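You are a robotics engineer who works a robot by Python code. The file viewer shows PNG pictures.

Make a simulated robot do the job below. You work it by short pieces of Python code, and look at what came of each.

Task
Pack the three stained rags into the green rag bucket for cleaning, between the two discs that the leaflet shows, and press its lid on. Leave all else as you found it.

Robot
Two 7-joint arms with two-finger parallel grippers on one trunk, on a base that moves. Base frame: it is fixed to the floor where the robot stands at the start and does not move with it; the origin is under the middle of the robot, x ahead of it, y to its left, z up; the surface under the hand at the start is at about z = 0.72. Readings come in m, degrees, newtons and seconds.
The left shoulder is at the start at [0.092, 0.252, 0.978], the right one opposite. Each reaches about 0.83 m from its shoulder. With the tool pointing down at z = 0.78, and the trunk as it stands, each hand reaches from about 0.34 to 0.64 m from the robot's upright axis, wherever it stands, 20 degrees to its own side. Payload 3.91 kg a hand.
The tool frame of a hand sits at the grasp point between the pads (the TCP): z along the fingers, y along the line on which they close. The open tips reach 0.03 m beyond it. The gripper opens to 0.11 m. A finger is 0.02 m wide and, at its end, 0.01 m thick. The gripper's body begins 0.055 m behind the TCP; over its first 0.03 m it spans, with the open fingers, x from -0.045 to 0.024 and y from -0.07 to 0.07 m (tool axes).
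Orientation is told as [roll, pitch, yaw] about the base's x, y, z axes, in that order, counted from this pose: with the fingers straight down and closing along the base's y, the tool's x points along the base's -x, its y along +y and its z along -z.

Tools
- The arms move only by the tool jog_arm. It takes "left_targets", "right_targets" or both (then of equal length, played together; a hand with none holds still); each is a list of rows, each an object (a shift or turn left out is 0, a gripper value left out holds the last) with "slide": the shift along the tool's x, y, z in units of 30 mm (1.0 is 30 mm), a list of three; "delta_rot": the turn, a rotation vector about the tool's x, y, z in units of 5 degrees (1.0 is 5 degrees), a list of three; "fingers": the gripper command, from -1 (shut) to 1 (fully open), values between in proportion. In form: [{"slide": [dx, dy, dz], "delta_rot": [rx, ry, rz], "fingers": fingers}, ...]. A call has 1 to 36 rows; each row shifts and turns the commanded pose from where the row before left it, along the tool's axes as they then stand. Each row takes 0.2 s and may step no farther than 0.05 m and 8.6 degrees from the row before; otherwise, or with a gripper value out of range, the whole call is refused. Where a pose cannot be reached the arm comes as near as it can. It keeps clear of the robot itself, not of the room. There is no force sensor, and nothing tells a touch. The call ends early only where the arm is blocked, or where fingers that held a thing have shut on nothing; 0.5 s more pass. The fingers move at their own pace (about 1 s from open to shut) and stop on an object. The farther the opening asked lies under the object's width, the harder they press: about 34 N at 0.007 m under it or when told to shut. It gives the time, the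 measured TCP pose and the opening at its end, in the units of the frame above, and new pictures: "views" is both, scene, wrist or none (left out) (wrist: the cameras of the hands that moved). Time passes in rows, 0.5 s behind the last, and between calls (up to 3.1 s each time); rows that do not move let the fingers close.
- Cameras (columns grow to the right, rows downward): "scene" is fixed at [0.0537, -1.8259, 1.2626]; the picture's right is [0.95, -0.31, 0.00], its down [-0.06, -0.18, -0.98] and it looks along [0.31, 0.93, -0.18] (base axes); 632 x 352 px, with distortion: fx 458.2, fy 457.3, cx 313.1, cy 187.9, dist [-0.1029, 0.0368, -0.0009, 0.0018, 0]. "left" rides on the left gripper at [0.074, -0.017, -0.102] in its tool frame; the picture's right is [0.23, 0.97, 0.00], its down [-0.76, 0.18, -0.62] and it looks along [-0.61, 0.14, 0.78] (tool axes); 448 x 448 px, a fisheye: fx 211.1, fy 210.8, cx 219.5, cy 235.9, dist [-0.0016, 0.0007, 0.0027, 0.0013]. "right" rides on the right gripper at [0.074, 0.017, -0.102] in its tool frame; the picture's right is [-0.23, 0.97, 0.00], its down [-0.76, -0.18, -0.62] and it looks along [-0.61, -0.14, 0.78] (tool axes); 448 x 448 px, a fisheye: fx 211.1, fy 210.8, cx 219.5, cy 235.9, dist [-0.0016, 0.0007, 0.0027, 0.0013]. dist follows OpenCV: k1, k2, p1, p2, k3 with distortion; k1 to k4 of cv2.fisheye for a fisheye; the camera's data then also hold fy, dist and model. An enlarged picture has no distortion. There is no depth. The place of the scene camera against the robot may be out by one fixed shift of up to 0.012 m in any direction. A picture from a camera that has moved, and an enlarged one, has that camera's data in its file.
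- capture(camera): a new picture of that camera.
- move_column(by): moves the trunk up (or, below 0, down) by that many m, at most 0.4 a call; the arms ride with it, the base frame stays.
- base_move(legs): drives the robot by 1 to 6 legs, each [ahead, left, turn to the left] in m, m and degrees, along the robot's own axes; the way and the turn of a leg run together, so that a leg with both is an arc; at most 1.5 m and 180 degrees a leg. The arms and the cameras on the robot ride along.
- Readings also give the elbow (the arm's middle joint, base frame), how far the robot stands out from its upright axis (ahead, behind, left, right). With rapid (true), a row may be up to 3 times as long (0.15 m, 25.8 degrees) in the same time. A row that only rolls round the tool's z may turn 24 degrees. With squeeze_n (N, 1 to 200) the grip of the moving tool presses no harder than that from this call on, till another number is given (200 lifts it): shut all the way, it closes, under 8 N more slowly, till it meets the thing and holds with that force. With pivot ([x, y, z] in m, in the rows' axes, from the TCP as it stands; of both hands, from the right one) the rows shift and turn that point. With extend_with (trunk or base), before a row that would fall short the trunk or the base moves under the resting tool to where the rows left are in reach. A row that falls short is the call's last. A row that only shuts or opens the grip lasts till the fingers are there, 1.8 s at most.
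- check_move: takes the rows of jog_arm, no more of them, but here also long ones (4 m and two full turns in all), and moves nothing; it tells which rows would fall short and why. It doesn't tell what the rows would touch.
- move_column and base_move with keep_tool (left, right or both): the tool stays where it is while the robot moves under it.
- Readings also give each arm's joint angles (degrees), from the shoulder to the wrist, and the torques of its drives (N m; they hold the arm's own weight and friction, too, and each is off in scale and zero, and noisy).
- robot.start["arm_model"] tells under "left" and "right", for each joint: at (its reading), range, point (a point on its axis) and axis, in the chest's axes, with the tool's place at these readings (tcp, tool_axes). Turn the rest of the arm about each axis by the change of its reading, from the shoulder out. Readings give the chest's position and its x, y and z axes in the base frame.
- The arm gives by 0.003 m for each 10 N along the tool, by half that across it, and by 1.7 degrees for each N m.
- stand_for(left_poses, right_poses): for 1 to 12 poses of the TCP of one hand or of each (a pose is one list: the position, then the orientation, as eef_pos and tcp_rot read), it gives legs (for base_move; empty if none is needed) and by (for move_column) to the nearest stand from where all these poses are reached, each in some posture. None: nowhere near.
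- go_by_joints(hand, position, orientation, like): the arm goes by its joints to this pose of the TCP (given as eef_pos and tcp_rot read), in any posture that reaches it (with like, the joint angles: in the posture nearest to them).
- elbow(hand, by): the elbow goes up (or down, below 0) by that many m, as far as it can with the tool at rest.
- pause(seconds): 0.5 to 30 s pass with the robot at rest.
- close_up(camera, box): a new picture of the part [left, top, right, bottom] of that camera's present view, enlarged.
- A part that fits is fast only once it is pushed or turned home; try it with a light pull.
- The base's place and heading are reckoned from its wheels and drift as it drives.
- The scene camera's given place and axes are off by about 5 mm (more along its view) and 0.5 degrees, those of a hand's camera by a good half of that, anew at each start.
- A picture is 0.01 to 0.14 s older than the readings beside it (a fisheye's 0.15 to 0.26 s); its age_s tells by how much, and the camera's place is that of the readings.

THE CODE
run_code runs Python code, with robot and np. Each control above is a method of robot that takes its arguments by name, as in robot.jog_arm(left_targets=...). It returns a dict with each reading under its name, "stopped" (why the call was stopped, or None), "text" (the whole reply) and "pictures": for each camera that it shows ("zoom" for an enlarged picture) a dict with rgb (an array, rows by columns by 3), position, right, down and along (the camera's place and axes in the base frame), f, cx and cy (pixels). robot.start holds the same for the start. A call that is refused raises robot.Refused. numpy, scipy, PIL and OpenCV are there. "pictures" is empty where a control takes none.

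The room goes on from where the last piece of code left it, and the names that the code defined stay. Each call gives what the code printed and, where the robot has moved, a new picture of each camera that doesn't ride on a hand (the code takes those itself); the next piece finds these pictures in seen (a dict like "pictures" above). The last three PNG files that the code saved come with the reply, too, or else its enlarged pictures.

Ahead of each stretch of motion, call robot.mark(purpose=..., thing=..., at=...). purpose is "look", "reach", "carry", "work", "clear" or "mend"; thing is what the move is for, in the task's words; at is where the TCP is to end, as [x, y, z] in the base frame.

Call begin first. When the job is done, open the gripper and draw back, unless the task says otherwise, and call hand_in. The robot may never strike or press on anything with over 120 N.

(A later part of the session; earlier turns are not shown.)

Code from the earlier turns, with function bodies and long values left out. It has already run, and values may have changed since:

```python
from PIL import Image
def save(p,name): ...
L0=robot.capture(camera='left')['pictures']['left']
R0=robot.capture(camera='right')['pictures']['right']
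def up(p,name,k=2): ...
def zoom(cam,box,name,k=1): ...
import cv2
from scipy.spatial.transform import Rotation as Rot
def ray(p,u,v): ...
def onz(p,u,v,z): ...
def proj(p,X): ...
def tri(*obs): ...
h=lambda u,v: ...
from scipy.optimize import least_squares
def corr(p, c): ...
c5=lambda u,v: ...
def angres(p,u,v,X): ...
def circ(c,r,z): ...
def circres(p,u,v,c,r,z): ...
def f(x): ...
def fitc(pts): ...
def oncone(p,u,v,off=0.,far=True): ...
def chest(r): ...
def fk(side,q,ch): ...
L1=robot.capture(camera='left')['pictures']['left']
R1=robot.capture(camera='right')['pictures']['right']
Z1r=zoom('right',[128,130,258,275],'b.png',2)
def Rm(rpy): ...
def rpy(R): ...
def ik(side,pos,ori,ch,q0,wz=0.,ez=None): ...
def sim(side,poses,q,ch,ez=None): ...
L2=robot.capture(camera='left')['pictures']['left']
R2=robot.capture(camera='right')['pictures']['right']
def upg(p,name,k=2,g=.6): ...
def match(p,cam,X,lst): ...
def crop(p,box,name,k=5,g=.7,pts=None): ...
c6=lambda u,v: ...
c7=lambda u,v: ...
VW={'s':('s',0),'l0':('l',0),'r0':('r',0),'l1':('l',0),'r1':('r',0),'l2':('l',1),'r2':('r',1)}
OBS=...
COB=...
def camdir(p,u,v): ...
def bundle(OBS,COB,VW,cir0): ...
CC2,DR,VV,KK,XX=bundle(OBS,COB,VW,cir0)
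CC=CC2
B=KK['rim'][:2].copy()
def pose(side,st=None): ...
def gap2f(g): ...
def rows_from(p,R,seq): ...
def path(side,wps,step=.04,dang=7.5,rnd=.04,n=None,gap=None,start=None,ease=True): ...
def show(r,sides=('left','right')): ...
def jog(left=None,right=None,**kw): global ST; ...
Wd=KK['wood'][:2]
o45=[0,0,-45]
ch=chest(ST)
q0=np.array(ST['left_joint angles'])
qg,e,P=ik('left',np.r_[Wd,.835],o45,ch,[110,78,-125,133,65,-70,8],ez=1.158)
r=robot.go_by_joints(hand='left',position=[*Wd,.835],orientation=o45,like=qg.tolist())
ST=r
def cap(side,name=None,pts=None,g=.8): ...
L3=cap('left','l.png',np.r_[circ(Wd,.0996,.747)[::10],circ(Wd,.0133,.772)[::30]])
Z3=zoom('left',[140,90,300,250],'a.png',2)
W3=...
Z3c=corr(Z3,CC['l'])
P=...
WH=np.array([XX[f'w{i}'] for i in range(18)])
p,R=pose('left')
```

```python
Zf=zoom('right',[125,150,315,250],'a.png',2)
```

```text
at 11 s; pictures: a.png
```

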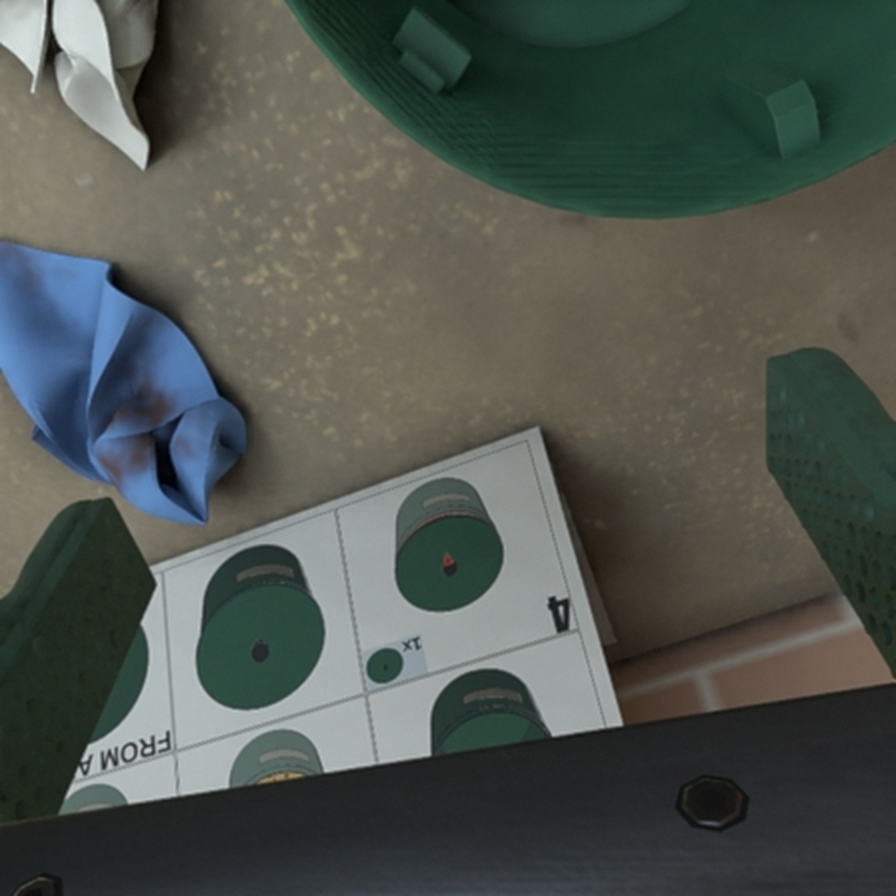

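```python
FT=[]
for side,pic,lst in (('left',Z3,[((85,578),1,-1),((85,690),-1,-1),((783,731),1,1),((735,815),-1,1)]),('right',Zf,[((111,499),1,-1),((157,582),-1,-1),((767,359),1,1),((767,466),-1,1)])):
    p,R=pose(side)
    for q,sx,sy in lst:
        o,M_,d=camdir(pic,*h(*q)); FT.append(('slr'.index(side[0]),R.T@(o-p),R.T@M_,d,sx,sy))
    print(R.T@(o-p),R.T@M_)
def bundle(OBS,COB,VW,cir0):
    pn=sorted({o[4] for o in OBS}); vn=list(VW); cn=list(cir0)
    A=[camdir(*o[1:4]) for o in OBS+COB]; O=np.array([a[0] for a in A]); Mx=np.array([a[1] for a in A]); D=np.array([a[2] for a in A])
    vi=np.array([vn.index(o[0]) for o in OBS+COB]); ci=np.array(['slr'.index(VW[o[0]][0]) for o in OBS+COB]); old=np.array([VW[o[0]][1]==0 for o in OBS+COB])
    sg=np.array([{'s':.0004,'l':.0015,'r':.0015}[VW[o[0]][0]] for o in OBS+COB]); pi=np.array([pn.index(o[4]) for o in OBS]); n=len(OBS)
    X0=[]
    for k in pn:
        ob=[(corr(o[1],CC[VW[o[0]][0]]),o[2],o[3]) for o in OBS if o[4]==k]
        X0.append(tri(*ob)[0] if len(ob)>1 else onz(*ob[0],.732))
    nv=len(vn); i0=21+6*nv; i1=i0+4*len(cn)
    wi=[pn.index(f'w{i}') for i in range(18)]; ri=[pn.index(f'r{i}') for i in range(18)]
    cj=np.array([cn.index(o[4]) for o in COB])
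    def f(x):
        Cc=x[:18].reshape(3,6); dr=x[18:21]; V=x[21:i0].reshape(-1,6); K=x[i0:i1].reshape(-1,4); X=x[i1:-3].reshape(-1,3); ft=x[-3:]
        cc=Cc[ci]+V[vi]; o=O+np.einsum('nij,nj->ni',Mx,cc[:,:3]); d=np.einsum('nij,nj->ni',Mx,Rot.from_rotvec(cc[:,3:]).apply(D))
        Rz=Rot.from_rotvec([0,0,dr[2]]); o[old]=Rz.apply(o[old])+[dr[0],dr[1],0]; d[old]=Rz.apply(d[old])
        e=X[pi]-o[:n]; e/=np.linalg.norm(e,axis=1)[:,None]
        res=[(np.cross(d[:n],e)/sg[:n,None]).ravel()]
        k=K[cj]; oo=o[n:]; dd=d[n:]
        P=oo+dd*((k[:,3]-oo[:,2])/dd[:,2])[:,None]; th=np.arctan2(P[:,1]-k[:,1],P[:,0]-k[:,0])
        ths=th[:,None]+np.linspace(-.3,.3,61)[None]
        E=np.stack([k[:,0,None]+k[:,2,None]*np.cos(ths),k[:,1,None]+k[:,2,None]*np.sin(ths),k[:,3,None]+0*ths],2)-oo[:,None]
        E/=np.linalg.norm(E,axis=2)[:,:,None]; j=np.einsum('nkj,nj->nk',E,dd).argmax(1); ar=np.arange(len(j)); t=ths[ar,j]
        nn=np.cross(E[ar,j],np.c_[-np.sin(t),np.cos(t),0*t]); nn/=np.linalg.norm(nn,axis=1)[:,None]
        res.append((nn*dd).sum(1)/sg[n:]/1.3)
        res+=[Cc[0,:3]/.008,Cc[0,3:]/.007,Cc[1:,:3].ravel()/.002,Cc[1:,3:].ravel()/.004,dr/[.005,.005,.008],V[:,:3].ravel()/.0006,V[:,3:].ravel()/.002]
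        res.append([(X[pn.index(q),2]-.721)/.003 for q in('wc','yc','y2')])
        Kk=dict(zip(cn,K))
        res+=[(X[wi,2]-Kk['wood'][3])/.0003,(X[ri,2]-Kk['red'][3])/.0003,(X[wi,:2].mean(0)-Kk['wood'][:2])/.0003,(X[ri,:2].mean(0)-Kk['red'][:2])/.0003,(Kk['rim'][:2]-Kk['base'][:2])/.0002,[(Kk['base'][3]-.72)/.002],(X[pn.index('rk'),:2]-Kk['red'][:2])/.0005,(X[pn.index('lk'),:2]-Kk['lid'][:2])/.0005,(X[pn.index('knob'),:2]-Kk['wood'][:2])/.0005]
        for c_,o_,M_,d_,sx,sy in FT:
            e=ft*[sx,sy,1]-(o_+M_@Cc[c_,:3]); res.append(np.cross(M_@(d_+np.cross(Cc[c_,3:],d_)),e/np.linalg.norm(e))/.003)
        res.append((ft-[.0095,.0551,.029])/[.001,.0005,.002])
        return np.concatenate(res)
    x0=np.r_[CC['s'],CC['l'],CC['r'],np.zeros(3+6*nv),np.concatenate([cir0[k] for k in cn]),np.concatenate(X0),.0095,.055,.03]
    s=least_squares(f,x0,loss='cauchy',f_scale=2,x_scale=.003,max_nfev=60); x=s.x
    print('cost',s.cost,len(s.fun),'ft',x[-3:]); print(x[:18].reshape(3,6)); print('drift',x[18:21]); print(x[21:i0].reshape(-1,6))
    for i in np.where(np.abs(s.fun)>3)[0]:
        o=OBS[i//3] if i<3*n else COB[i-3*n] if i<3*n+len(COB) else None
        print('outlier',i,round(s.fun[i],1),o and (o[0],o[2:]))
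    K=dict(zip(cn,x[i0:i1].reshape(-1,4))); X=dict(zip(pn,x[i1:-3].reshape(-1,3)))
    for k in K: print(k,K[k])
    for k in X:
        if not k[1:].isdigit() or k=='y2': print(k,X[k])
    return dict(zip('slr',x[:18].reshape(3,6))),x[18:21],dict(zip(vn,x[21:i0].reshape(-1,6))),K,X
VW['l3']=('l',1)
OBS+=[('l3',Z3,*h(*W3[i]),f'w{i}') for i in range(18)]
COB+=[('r2',Zf,*h(*q),'rim') for q in [(285,0),(400,128),(520,196),(650,219),(780,201),(890,160)]]
CC,DR,VV,KK,XX=bundle(OBS,COB,VW,KK)
```

```text
[ 0.075  -0.0187 -0.101 ] [[ 0.2273 -0.7638 -0.6041]
 [ 0.9738  0.1779  0.1416]
 [-0.0007 -0.6205  0.7842]]
[ 0.0742  0.0173 -0.1026] [[-0.2259 -0.7639 -0.6045]
 [ 0.9741 -0.1762 -0.1414]
 [ 0.0015 -0.6208  0.784 ]]
cost 87.92541570433758 748 ft [0.0094 0.0559 0.0294]
[[ 0.0025  0.0008  0.0022 -0.0051  0.0086  0.0029]
 [ 0.0021 -0.0012  0.      0.0022 -0.0003 -0.0055]
 [ 0.0013  0.0016  0.0005 -0.0004  0.0043 -0.0015]]
drift [-0.0034 -0.0019 -0.0008]
[[ 0.      0.      0.     -0.0004  0.0005  0.0002]
 [ 0.0001 -0.0002  0.0003  0.0004  0.001   0.0001]
 [ 0.0001 -0.0001  0.     -0.0005  0.001   0.0005]
 [-0.0004 -0.0001 -0.0001  0.0003 -0.0033 -0.0003]
 [ 0.0001 -0.      0.      0.0002  0.0004  0.0003]
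 [-0.0007  0.0002  0.0001 -0.0001 -0.002  -0.0001]
 [-0.0002  0.0001 -0.0002  0.0005 -0.0008 -0.0013]
 [ 0.0006 -0.0004 -0.0005  0.0006  0.0024 -0.001 ]]
outlier 255 -12.6 ('r0', (439.25, 351.75, 'w14'))
outlier 256 27.1 ('r0', (439.25, 351.75, 'w14'))
outlier 257 41.5 ('r0', (439.25, 351.75, 'w14'))
outlier 402 -6.2 ('s', (167.75, 194.25, 'knob'))
outlier 598 3.5 ('r2', (389.75, 100.25, 'rim'))
outlier 599 6.9 ('r2', (444.75, 79.75, 'rim'))
rim [0.6337 0.255  0.1245 0.9499]
base [0.6337 0.255  0.1068 0.7205]
wood [0.5478 0.5007 0.0997 0.7469]
red [0.6256 0.7599 0.1138 0.7299]
lid [0.8226 0.5982 0.1296 0.7326]
knob [0.5478 0.5006 0.7683]
label [0.5467 0.1797 0.8293]
lk [0.8225 0.5982 0.766 ]
rk [0.6254 0.7597 0.7636]
wc [0.5179 0.0013 0.7211]
wu [ 0.6911 -0.0193  0.7522]
y2 [ 0.5744 -0.1877  0.7217]
yc [ 0.6812 -0.0459  0.7207]
at 11 s; pictures: none, as the robot has not moved
```

```python
def mount(side):
    s=1 if side=='left' else -1
    r_=np.array([.2265*s,.974,0]); a=np.array([-.606,.141*s,.783]); r_/=np.linalg.norm(r_); a-=r_*(a@r_); a/=np.linalg.norm(a)
    return np.array([.074,-.0172*s,-.102]),np.stack([r_,np.cross(a,r_),a],1)
def tcp_of(pic,side):
    o,Mt=mount(side); Mw=np.stack([pic['right'],pic['down'],pic['along']],1); R=Rot.from_matrix(Mw@Mt.T).as_matrix(); return pic['position']-R@o,R
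for pic in (L0,L1,L2,L3,Z3): p,R=tcp_of(pic,'left'); print(p,rpy(R))
for pic in (R0,R1,R2,Zf): p,R=tcp_of(pic,'right'); print(p,rpy(R))
FT=[(c_,*mount('left' if c_==1 else 'right'),d_,sx,sy) for c_,o_,M_,d_,sx,sy in FT]
OBS=[o for o in OBS if not (o[0]=='r0' and o[4]=='w14') and not (o[0]=='s' and o[4]=='knob')]
COB=COB[:-2]
CC,DR,VV,KK,XX=bundle(OBS,COB,VW,KK)
```

```text
[0.3672 0.4299 0.9749] [ 0.0786 -0.1342  0.1232]
[0.3672 0.4315 1.1732] [0.1977 0.0143 0.1961]
[0.6162 0.5581 1.1736] [ 0.1948 -0.029   0.2039]
[0.5458 0.5004 0.8341] [ -0.1893  -0.0717 -45.0492]
[0.5458 0.5004 0.8341] [ -0.1893  -0.0717 -45.0492]
[0.4976 0.0385 0.9257] [-0.0253 -0.1246  0.0576]
[0.4975 0.0397 1.1253] [-0.0623  0.0778  0.0118]
[0.7476 0.1663 1.1264] [-0.0755 -0.0679 -0.0163]
[0.7486 0.1656 1.1268] [-0.0603  0.0135  0.1345]
cost 43.00806451121563 740 ft [0.0094 0.0555 0.0285]
[[ 0.0056  0.0001  0.002  -0.0056  0.0072  0.0023]
 [ 0.0011 -0.0026  0.0001  0.002   0.0001 -0.007 ]
 [ 0.0012  0.0017  0.0005 -0.0008  0.0044 -0.0032]]
drift [-0.0037 -0.0019 -0.0009]
[[ 0.      0.      0.     -0.0004  0.0005  0.0002]
 [ 0.0003 -0.      0.0002  0.      0.0014 -0.0003]
 [-0.0001 -0.0003  0.0002 -0.0006  0.0008  0.0004]
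 [-0.0003 -0.0001 -0.     -0.0001 -0.0027 -0.0002]
 [ 0.0001 -0.0001  0.      0.0004  0.0003  0.0003]
 [-0.0003  0.0003 -0.0001  0.0003 -0.0012  0.0003]
 [-0.0002 -0.0001 -0.0002  0.0011 -0.0007 -0.0019]
 [ 0.0005  0.0001 -0.0004 -0.0004  0.0023 -0.0012]]
rim [0.6331 0.2546 0.1245 0.9495]
base [0.6331 0.2545 0.1068 0.7202]
wood [0.5468 0.4999 0.0996 0.7463]
red [0.6241 0.7592 0.1138 0.7293]
lid [0.8213 0.5978 0.1295 0.732 ]
knob [0.5469 0.4999 0.7668]
label [0.5462 0.1794 0.8289]
lk [0.8213 0.5979 0.7654]
rk [0.6239 0.7589 0.763 ]
wc [0.5177 0.0007 0.7209]
wu [ 0.6909 -0.0197  0.752 ]
y2 [ 0.5745 -0.1883  0.7216]
yc [ 0.6811 -0.0463  0.7206]
at 11 s; pictures: none, as the robot has not moved
```

```python
B=KK['rim'][:2].copy(); Wd=np.array([.5472,.5003])
CMD={'left':(np.r_[.5471,.5008,.835],Rm([-.05,-.05,-45])),'right':(np.array([.7483,.1658,1.1267]),Rm([0,-.05,.1]))}
def meas(side,st=None):
    st=st or ST; return np.array(st[side+'_eef_pos'],float),Rm(st[side+'_tcp_rot'])
def pose(side): return CMD[side][0].copy(),CMD[side][1].copy()
def apply_rows(p,R,rows):
    for w in rows:
        p=p+R@np.array(w.get('slide',[0,0,0]))*.03; R=R@Rot.from_rotvec(np.radians(np.array(w.get('delta_rot',[0,0,0]),float)*5)).as_matrix()
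    return p,R
def sync(side,p,R,a=.25):
    pm,Rmm=meas(side); e=pm-p; er=Rot.from_matrix(R.T@Rmm).as_rotvec()
    print('  ',side,'meas-cmd mm',np.round(e*1000,1),'deg',np.round(np.degrees(er),2))
    if a and (np.linalg.norm(e)>.005 or np.linalg.norm(er)>.02): a=1; print('   resynced')
    CMD[side]=(p+a*e,R@Rot.from_rotvec(a*er).as_matrix())
def jog(left=None,right=None,blend=.25,**kw):
    global ST
    if left and right:
        n=max(len(left),len(right)); left=left+[{'slide':[0,0,0]}]*(n-len(left)); right=right+[{'slide':[0,0,0]}]*(n-len(right))
    a={}
    if left:a['left_targets']=left
    if right:a['right_targets']=right
    r=robot.jog_arm(**a,**kw); ST=r; show(r,[k[:-8] for k in a])
    for k in a: sync(k[:-8],*apply_rows(*CMD[k[:-8]],a[k]),a=blend)
    if r['stopped']: print(r['text'])
    return r
rows=path('left',[([*Wd,.7805],o45)],step=.025,gap=.055)+[{'fingers':-1}]
r=jog(left=rows); print(r['text'])
L4=cap('left','l.png',np.r_[circ(Wd,.0996,.7465)[::10]])
```

```text
t 12.4 stopped None
left [0.5483, 0.4996, 0.7816] [0.2, 0.0, -45.1] gap 0.025 q [100.3, 78.9, -120.5, 126.7, 58.9, -58.9, 12.2] elb [0.385, 0.6969, 1.1415] tq [10.56, 3.09, 7.63, 1.96, -0.06, -0.18, 0.14]
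out [0.543, 0.28, 0.645, 0.314] chest [0.2858, 0.1259, 1.1841] base [0.2514, 0.1252, 0.1]
   left meas-cmd mm [ 1.1 -0.7  1.1] deg [-0.2 -0.   0.1]
time: 12.4
left_eef_pos: [0.5483, 0.4996, 0.7816]
left_tcp_rot: [0.2, 0.0, -45.1]
left_finger_gap: 0.025
left_joint angles: [100.3, 78.9, -120.5, 126.7, 58.9, -58.9, 12.2]
left_joint torques: [10.56, 3.09, 7.63, 1.96, -0.06, -0.18, 0.14]
left_elbow: [0.385, 0.6969, 1.1415]
right_eef_pos: [0.7489, 0.1654, 1.1262]
right_tcp_rot: [0.0, -0.1, 0.1]
right_finger_gap: 0.1102
right_joint angles: [120.4, 1.9, -75.8, 73.4, -86.5, 106.1, -107.0]
right_joint torques: [13.73, 1.81, 7.16, -0.81, 0.06, -0.02, -0.34]
right_elbow: [0.6339, -0.1048, 1.2291]
left joints allow a turn about the tool's z of: [190.0, -160.0]
trunk travel left (down, up): [-0.436, 0.078]
robot x, y, heading: [0.2514, 0.1252, 0.1]
stands out: [0.543, 0.28, 0.645, 0.314]
chest position: [0.2858, 0.1259, 1.1841]
chest axes: [[0.9233, 0.0017, -0.3842], [-0.0018, 1.0, 0.0001], [0.3842, 0.0006, 0.9233]]
at 12 s; pictures: scene, l.png
```

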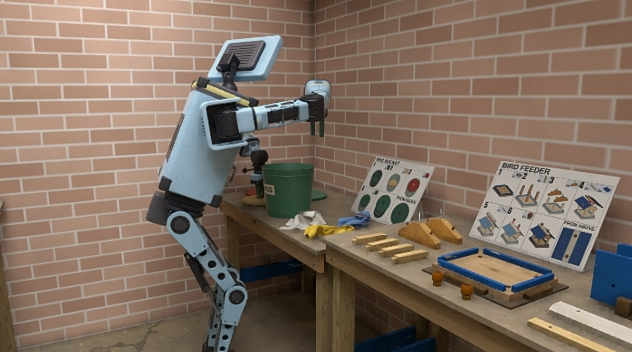

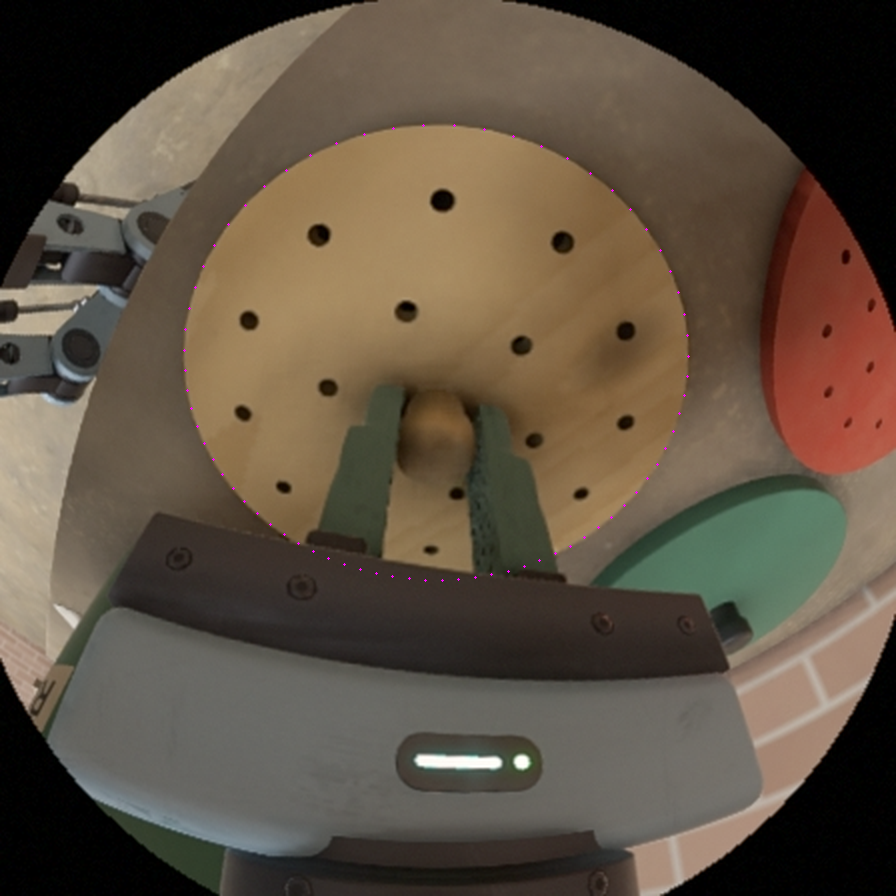

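```python
def ortho(p,cam,xr,yr,z,name=None,res=.0005,g=.8,marks=()):
    xs=np.arange(xr[1],xr[0],-res); ys=np.arange(yr[1],yr[0],-res)
    X,Y=np.meshgrid(xs,ys,indexing='ij'); U=proj(corr(p,CC[cam]),np.c_[X.ravel(),Y.ravel(),np.full(X.size,z)]).reshape(*X.shape,2).astype(np.float32)
    im=cv2.remap((255*(p['rgb']/255.)**g).astype(np.uint8),U[...,0],U[...,1],cv2.INTER_CUBIC)
    px=lambda x,y:(int(round((yr[1]-y)/res)),int(round((xr[1]-x)/res)))
    for x in np.arange(np.ceil(xr[0]*20)/20,xr[1],.05):
        cv2.putText(im,'%.2f'%x,(2,px(x,0)[1]),0,.45,(255,255,255),1)
        for y in np.arange(np.ceil(yr[0]*20)/20,yr[1],.05):
            cv2.drawMarker(im,px(x,y),(255,0,255),cv2.MARKER_CROSS,7,1); cv2.putText(im,'%.2f'%y,(px(0,y)[0]-15,12),0,.45,(255,255,255),1)
    for m in marks: cv2.circle(im,px(m[0],m[1]),1,(0,255,255),-1)
    if name: Image.fromarray(im).save(name)
    return im
Zg=zoom('right',[58,100,178,218],'c.png',2)
ortho(R2,'r',(.48,1.0),(-.3,.16),.74,'a.png'); ortho(Z1r,'r',(.48,1.0),(-.3,.16),.74,'b.png');ortho(Zg,'r',(.48,1.0),(-.3,.16),.74,'c.png');
```

```text
at 12 s; pictures: a.png, b.png, c.png
```

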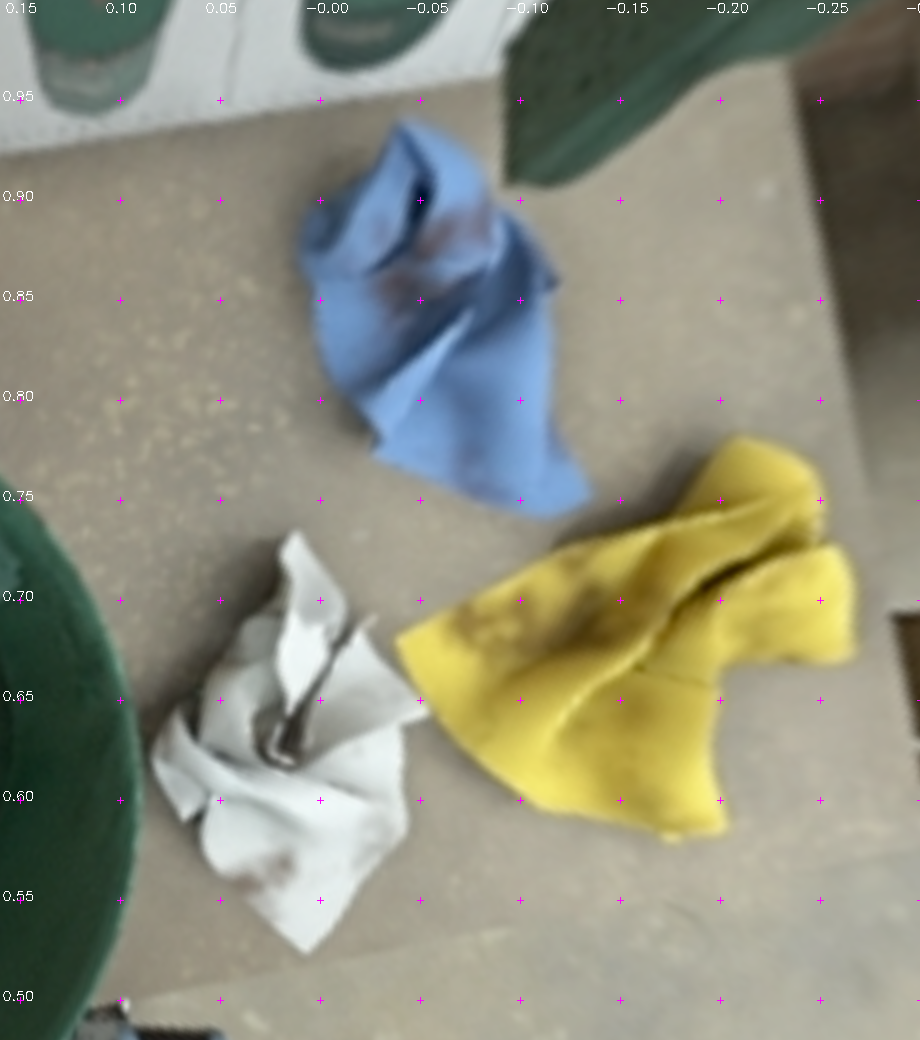

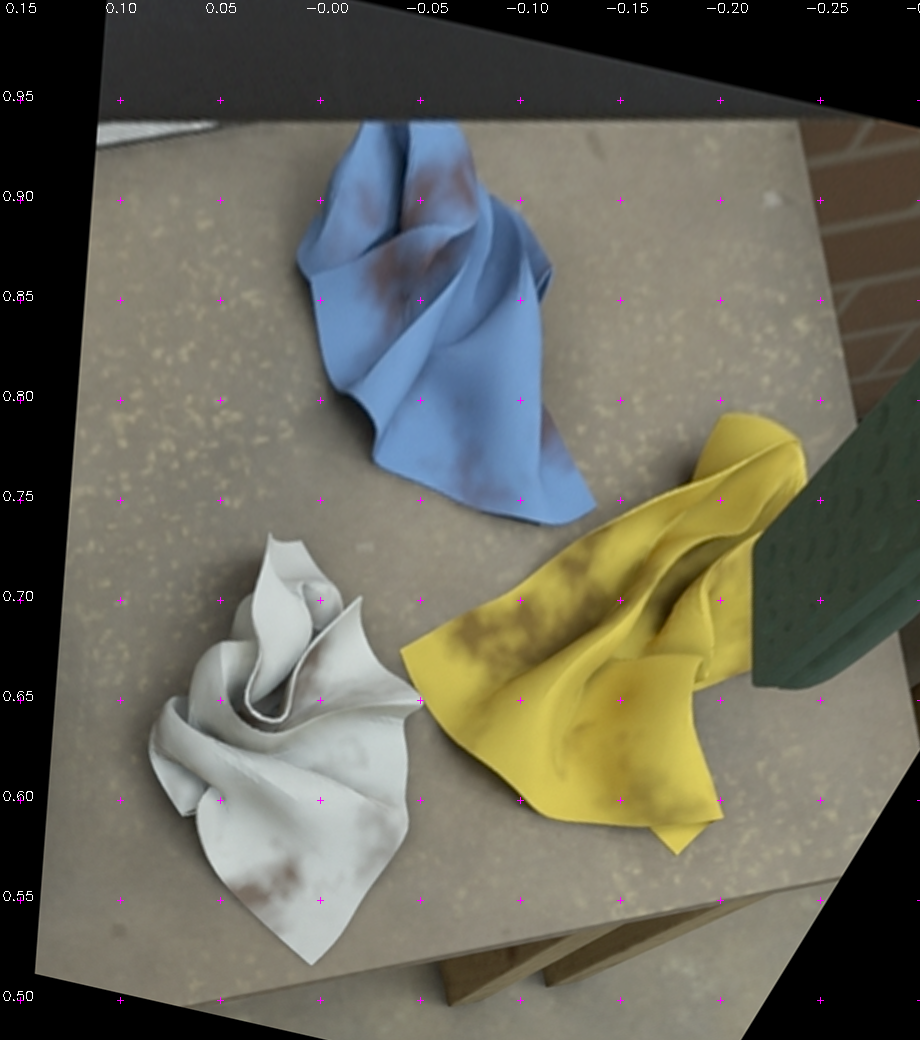

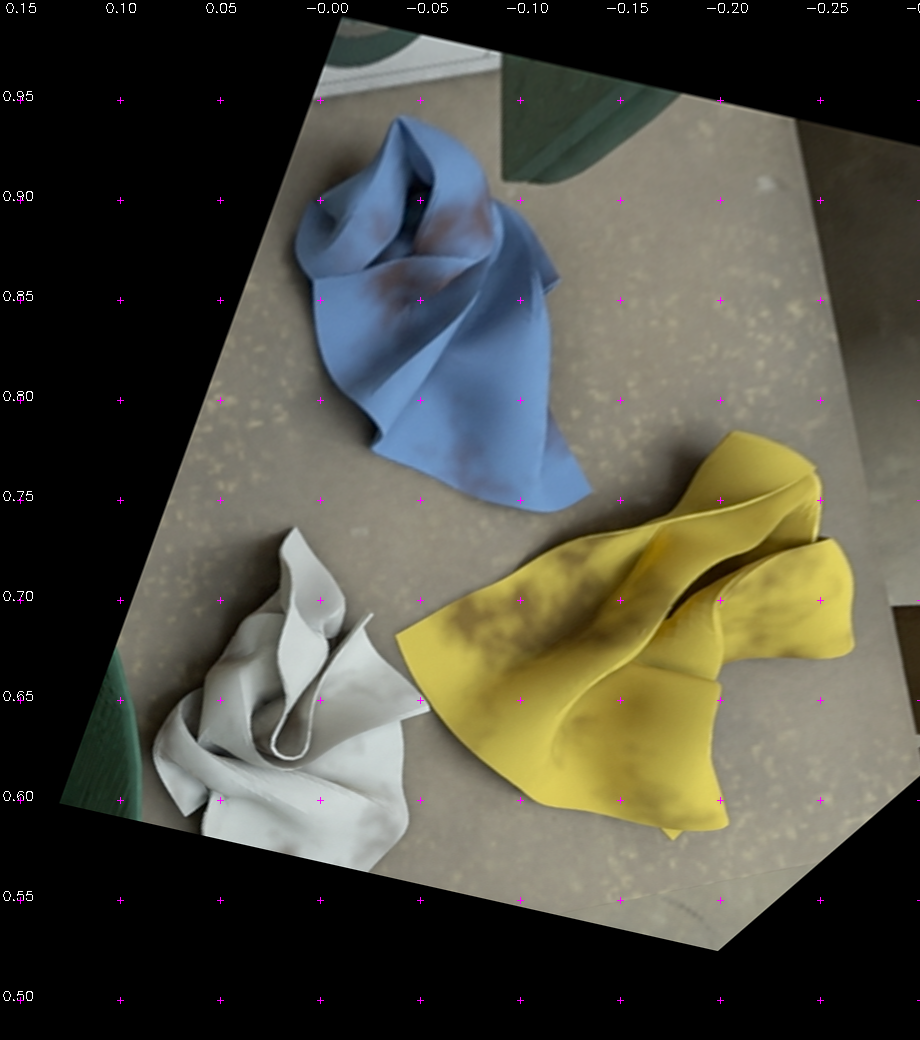

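```python
lrows=path('left',[([.549,.502,.815],o45),([.605,.52,.92],o45),([.635,.505,1.045],o45),([*B,1.035],o45)],step=.042,rnd=.05)
rrows=path('right',[([.80,0.0,1.06],[0,0,0]),([.84,-.055,.87],[0,0,0])],step=.042,rnd=.08)
c=robot.check_move(left_targets=lrows,right_targets=rrows+[{'slide':[0,0,0]}]*(len(lrows)-len(rrows))); print(c['text'],len(lrows),len(rrows))
if 'row ' not in c['text']:
    robot.mark(purpose='carry',thing='wooden disc',at=[*B,.785])
    r=jog(left=lrows,right=rrows)
    L5=cap('left','l.png',np.r_[circ(B,.1245,.9495)[::10]])
    Z5=zoom('scene',[225,110,345,200],'a.png',2)
```

```text
every row is in reach 14 10
at 12 s; pictures: scene
```

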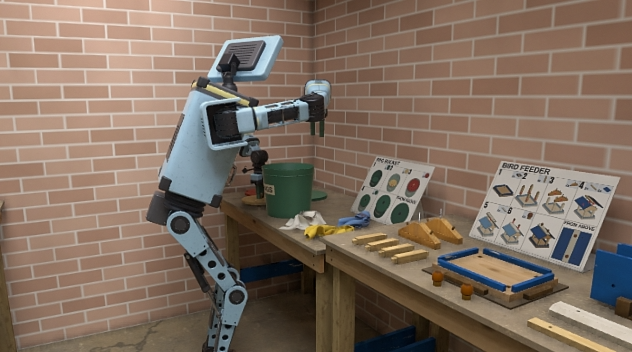

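```python
def ok(left=None,right=None):
    a={}
    if left and right:
        n=max(len(left),len(right)); left=left+[{'slide':[0,0,0]}]*(n-len(left)); right=right+[{'slide':[0,0,0]}]*(n-len(right))
    if left:a['left_targets']=left
    if right:a['right_targets']=right
    t=robot.check_move(**a)['text']; print('check:',t); return t.startswith('every row is in reach')
robot.mark(purpose='carry',thing='wooden disc',at=[*B,.785])
r=jog(left=lrows,right=rrows)
L5=cap('left','l.png',np.r_[circ(B,.1245,.9495)[::10]])
Z5=zoom('scene',[225,90,345,200],'a.png',2)
```

```text
t 15.7 stopped None
left [0.6332, 0.2542, 1.0328] [0.0, 0.0, -45.0] gap 0.0249 q [126.3, 37.5, -95.9, 123.7, 100.2, -86.2, 40.2] elb [0.5788, 0.5556, 1.2425] tq [23.76, 0.87, 12.05, -1.97, 0.18, -0.02, 0.01]
right [0.8391, -0.0544, 0.8691] [-0.1, -0.1, 0.1] gap 0.1102 q [101.6, 27.4, -92.3, 72.8, -97.3, 80.1, -133.8] elb [0.6085, -0.2503, 1.1159] tq [14.8, 1.39, 8.16, 0.74, 0.05, -0.04, -0.31]
out [0.639, 0.28, 0.496, 0.448] chest [0.2862, 0.1261, 1.1838] base [0.2514, 0.1252, 0.1]
   left meas-cmd mm [ 0.1 -0.4 -2.2] deg [ 0.  0. -0.]
   right meas-cmd mm [-0.9  0.6 -0.9] deg [ 0.1 -0.1 -0.1]
at 16 s; pictures: scene, l.png, a.png
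```

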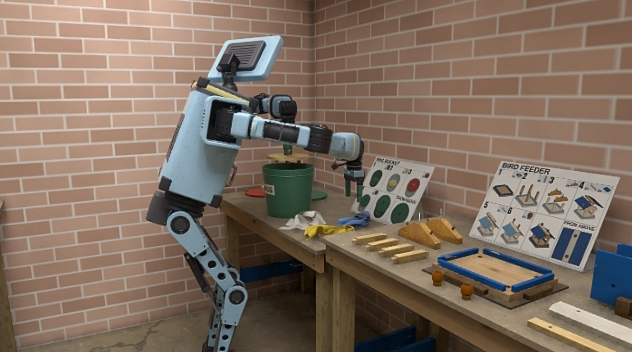

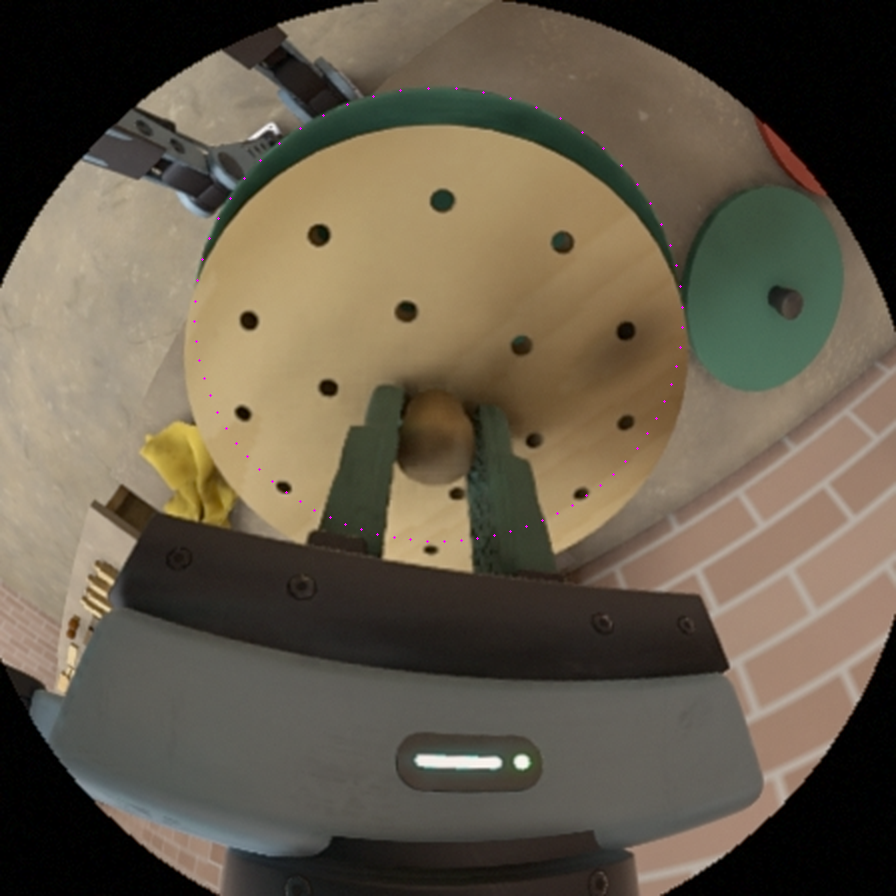

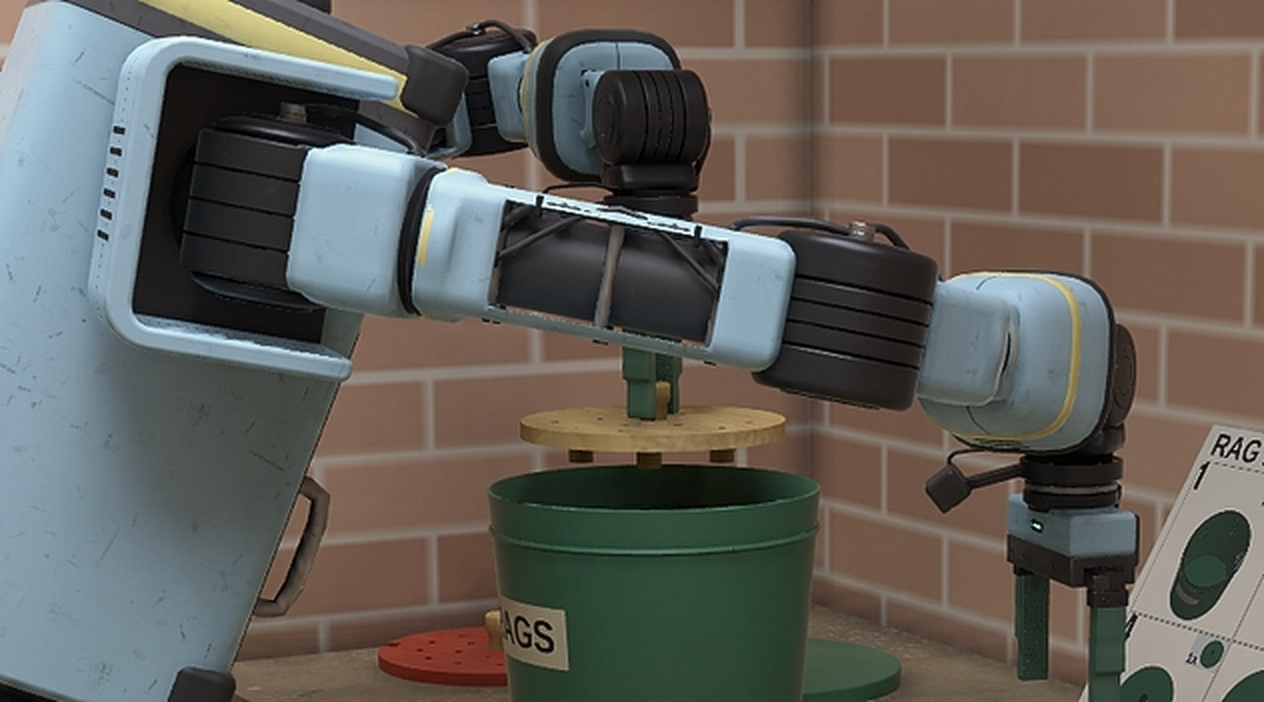

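```python
r=robot.elbow(hand='left',by=0.055); ST=r; show(r,['left']); sync('left',*CMD['left'])
r=jog(left=path('left',[([*B,.955],o45)],step=.03))
L6=cap('left','l.png',np.r_[circ(B,.1245,.9495)[::10]])
print(ok(left=path('left',[([*B,.785],o45)],step=.03)))
Z6=zoom('scene',[245,130,335,190],'a.png',2)
```

```text
t 16.6 stopped None
left [0.6332, 0.2543, 1.0332] [0.0, 0.0, -45.0] gap 0.0249 q [137.5, 35.7, -108.2, 123.8, 105.1, -76.7, 37.9] elb [0.5693, 0.549, 1.2886] tq [22.0, 0.26, 11.45, -3.21, 0.02, -0.14, 0.05]
out [0.639, 0.28, 0.494, 0.448] chest [0.2864, 0.1265, 1.1844] base [0.2514, 0.1252, 0.1]
   left meas-cmd mm [ 0.1 -0.2 -1.2] deg [ 0.  0. -0.]
t 17.8 stopped None
left [0.6327, 0.2544, 0.9539] [0.0, 0.0, -45.0] gap 0.0249 q [129.2, 33.8, -114.6, 124.3, 93.1, -70.0, 41.8] elb [0.586, 0.5427, 1.2481] tq [23.12, 0.38, 11.05, -1.1, 0.06, -0.02, 0.11]
out [0.639, 0.28, 0.488, 0.447] chest [0.2857, 0.1257, 1.1845] base [0.2514, 0.1252, 0.1]
   left meas-cmd mm [-0.4 -0.2 -1.1] deg [-0.  0. -0.]
check: every row is in reach
True
at 18 s; pictures: scene, l.png, a.png
```

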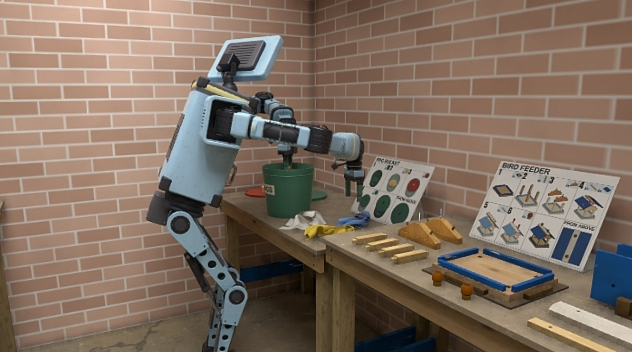

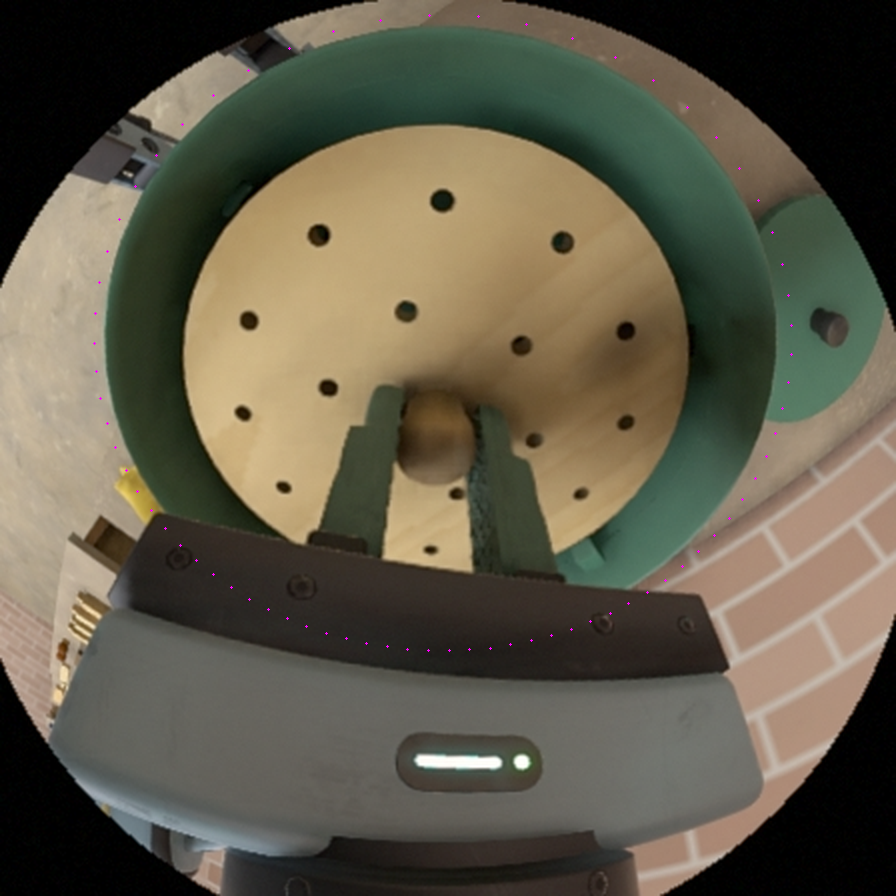

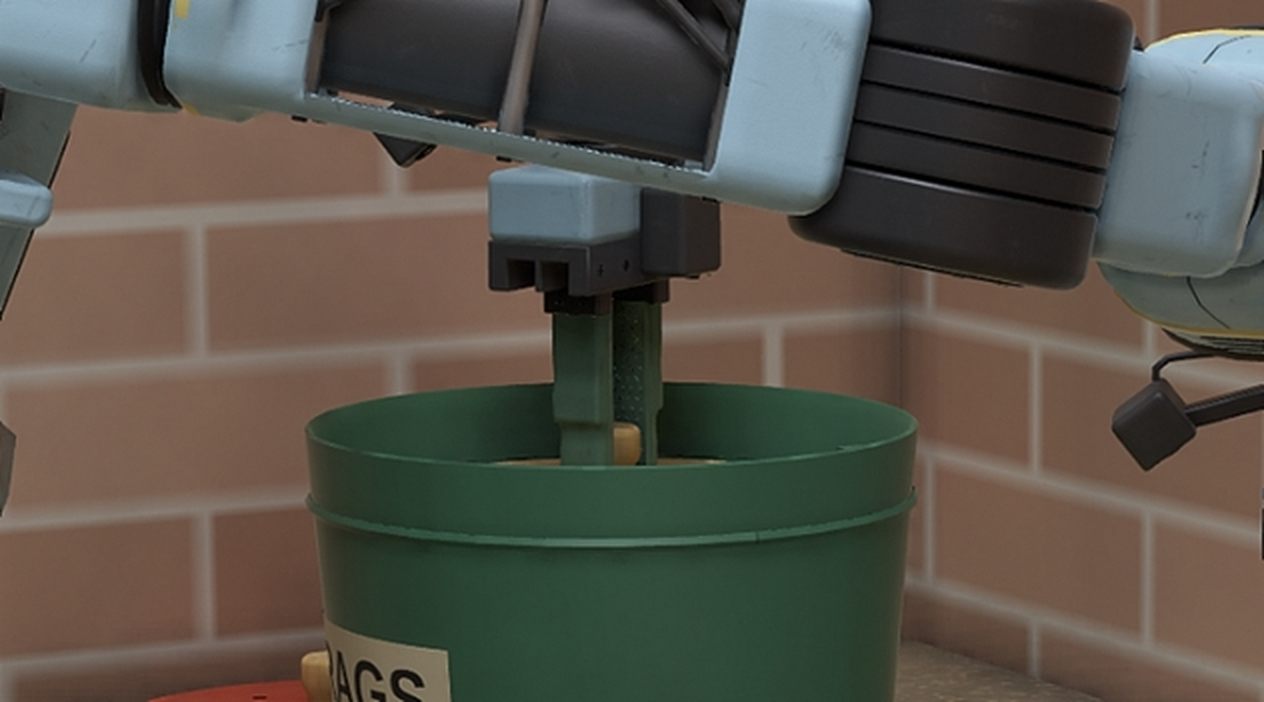

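```python
from scipy.ndimage import map_coordinates, gaussian_filter
def edgefit(p,cam,c,r,z,angs,w=.005):
    pc=corr(p,CC[cam]); im=gaussian_filter(p['rgb'].astype(float),(.6,.6,0)); out=[]
    for a in np.radians(angs):
        rr=np.linspace(r-w,r+w,61); X=np.c_[c[0]+rr*np.cos(a),c[1]+rr*np.sin(a),np.full(61,z)]; U=proj(pc,X)
        v=np.stack([map_coordinates(im[...,k],[U[:,1],U[:,0]],order=3) for k in range(3)],1)
        g=np.linalg.norm(np.gradient(v,axis=0),axis=1); i=g.argmax()
        if 1<i<59: out.append(X[i])
    P=np.array(out)
    for _ in range(4):
        cc,rr,sd=fitc(P); e=np.abs(np.linalg.norm(P[:,:2]-cc,axis=1)-rr); P=P[e<max(2*sd,.0004)]
    return (*fitc(P),len(P))
L6=cap('left','l.png',np.r_[circ(B,.1245,.9495)[::10]])
p,R=tcp_of(L6,'left'); print(p,rpy(R))
print('rim',edgefit(L6,'l',B,.1245,.9495,np.arange(20,240,3),.008))
print('disc',edgefit(L6,'l',p[:2],.0996,p[2]-.0342,np.arange(0,260,3)))
print('rim L5',edgefit(L5,'l',B,.1245,.9495,np.arange(85,205,3),.008))
L2c=corr(L2,CC['l']+VV['l2']);R2c=corr(R2,CC['r']+VV['r2']);Zfc=corr(Zf,CC['r']+VV['r2'])
def pol(X): return np.round([np.linalg.norm(X[:2]-B),np.degrees(np.arctan2(X[1]-B[1],X[0]-B[0])),X[2]],4)
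for a,b in [((413,7),(286,577)),((471,57),(318,620)),((805,80),(452,750)),((768,95),(438,740)),((783,158),(425,783)),((820,142),(447,795))]:
    X,e=tri((Zfc,*h(*a)),(L2c,*c6(*b))); print(pol(X),e)
```

```text
[0.6312 0.253  0.9545] [  0.0925  -0.095  -45.044 ]
rim (array([0.6321, 0.2571]), np.float64(0.12201109850155183), np.float64(0.004831175785256142), 62)
disc (array([0.6313, 0.2516]), np.float64(0.09988649572556671), np.float64(0.00019184573148035248), 78)
rim L5 (array([0.6284, 0.2568]), np.float64(0.11997154517894924), np.float64(0.0006344694809327115), 29)
[  0.1051 -55.4414   0.8822] [0.0006, 0.0006]
[  0.1048 -42.5704   0.882 ] [0.0007, 0.0007]
[ 0.1048 14.2875  0.9253] [0.0006, 0.0006]
[0.104  8.8675 0.92  ] [0.0008, 0.0008]
[0.1176 8.0802 0.9316] [0.003, 0.003]
[ 0.1194 13.3657  0.9337] [0.0007, 0.0007]
at 18 s; pictures: l.png
```

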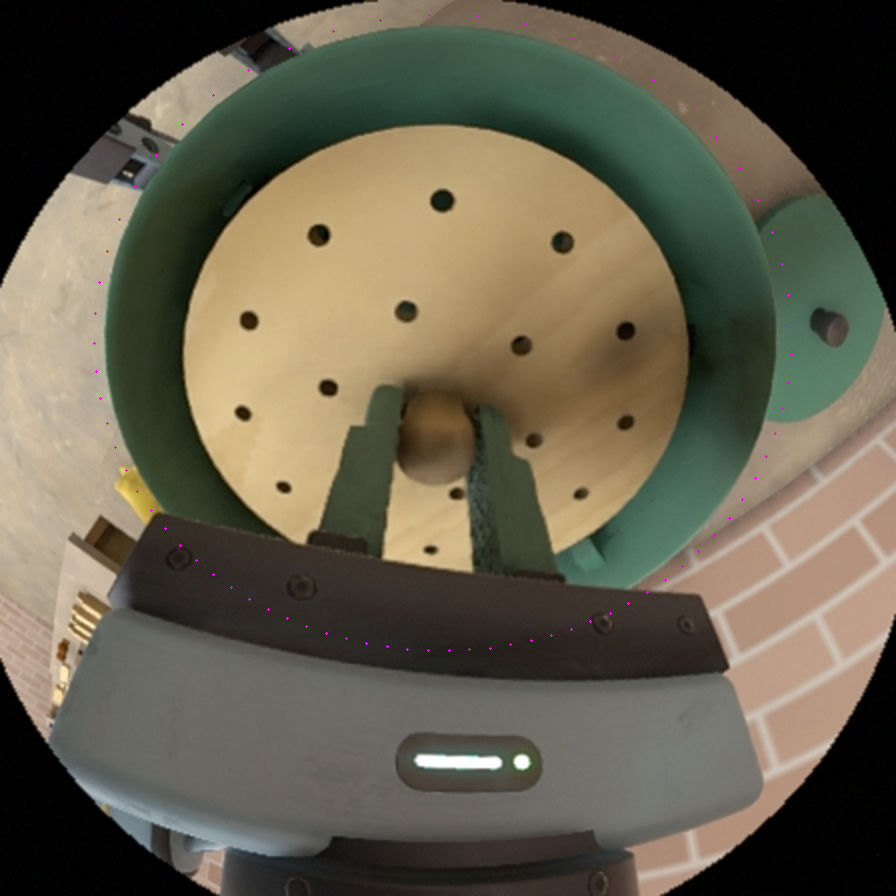

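```python
print(L6['age_s'])
r=robot.pause(seconds=.5); ST=r; show(r,['left'])
L6=cap('left','l.png',np.r_[circ(B,.1245,.9495)[::10]])
p,R=tcp_of(L6,'left'); print(p,rpy(R))
print('rim',edgefit(L6,'l',B,.1245,.9495,np.arange(20,240,3),.012))
print('disc',edgefit(L6,'l',p[:2],.0996,p[2]-.0342,np.arange(0,260,3)))
```

```text
0.227
t 18.3 stopped None
left [0.6326, 0.2543, 0.9544] [0.1, 0.0, -45.0] gap 0.0249 q [129.2, 33.8, -114.6, 124.4, 93.2, -70.0, 41.8] elb [0.586, 0.5427, 1.2481] tq [24.01, 0.95, 11.15, -1.49, 0.15, -0.09, 0.03]
out [0.639, 0.28, 0.488, 0.447] chest [0.2856, 0.1256, 1.1845] base [0.2514, 0.1252, 0.1]
[0.6311 0.2529 0.9549] [  0.1067  -0.11   -45.0901]
rim (array([0.631 , 0.2544]), np.float64(0.12397722307476973), np.float64(0.0010456027596716076), 56)
disc (array([0.6312, 0.2516]), np.float64(0.09986684468682212), np.float64(0.00019525700378129258), 81)
at 18 s; pictures: scene, l.png
```

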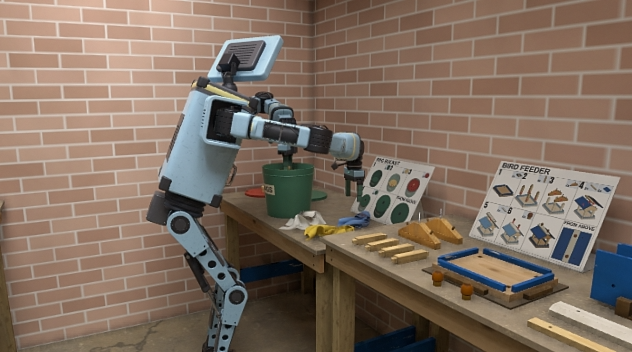

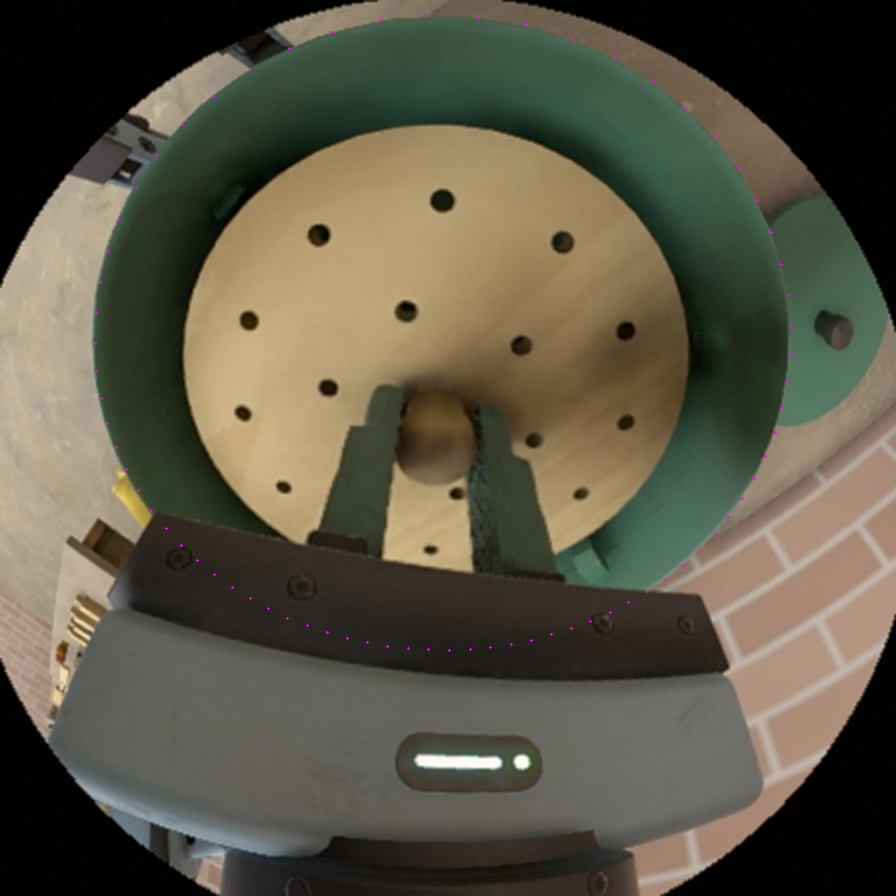

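```python
p,_=pose('left'); T=p[:2]+[-.0001,.0024]
rows=rows_from(*pose('left'),[(np.r_[T,z],Rm(o45),None) for z in (.945,.928,.908,.885,.858,.831,.808,.793,.7845)])
r=jog(left=rows+[{'slide':[0,0,0]}])
L7=cap('left','l.png',g=.6)
Z7=zoom('scene',[245,130,335,222],'a.png',2)
```

```text
t 20.3 stopped None
left [0.6322, 0.2572, 0.7845] [0.1, 0.0, -45.0] gap 0.025 q [110.0, 27.9, -125.1, 112.8, 71.6, -58.1, 45.7] elb [0.6049, 0.5133, 1.145] tq [23.78, 0.99, 9.91, 1.05, 0.01, 0.02, -0.02]
out [0.639, 0.28, 0.461, 0.448] chest [0.2858, 0.1256, 1.184] base [0.2514, 0.1252, 0.1]
   left meas-cmd mm [-0.7  0.3  0. ] deg [-0.1  0.  -0. ]
at 20 s; pictures: scene, l.png, a.png
```

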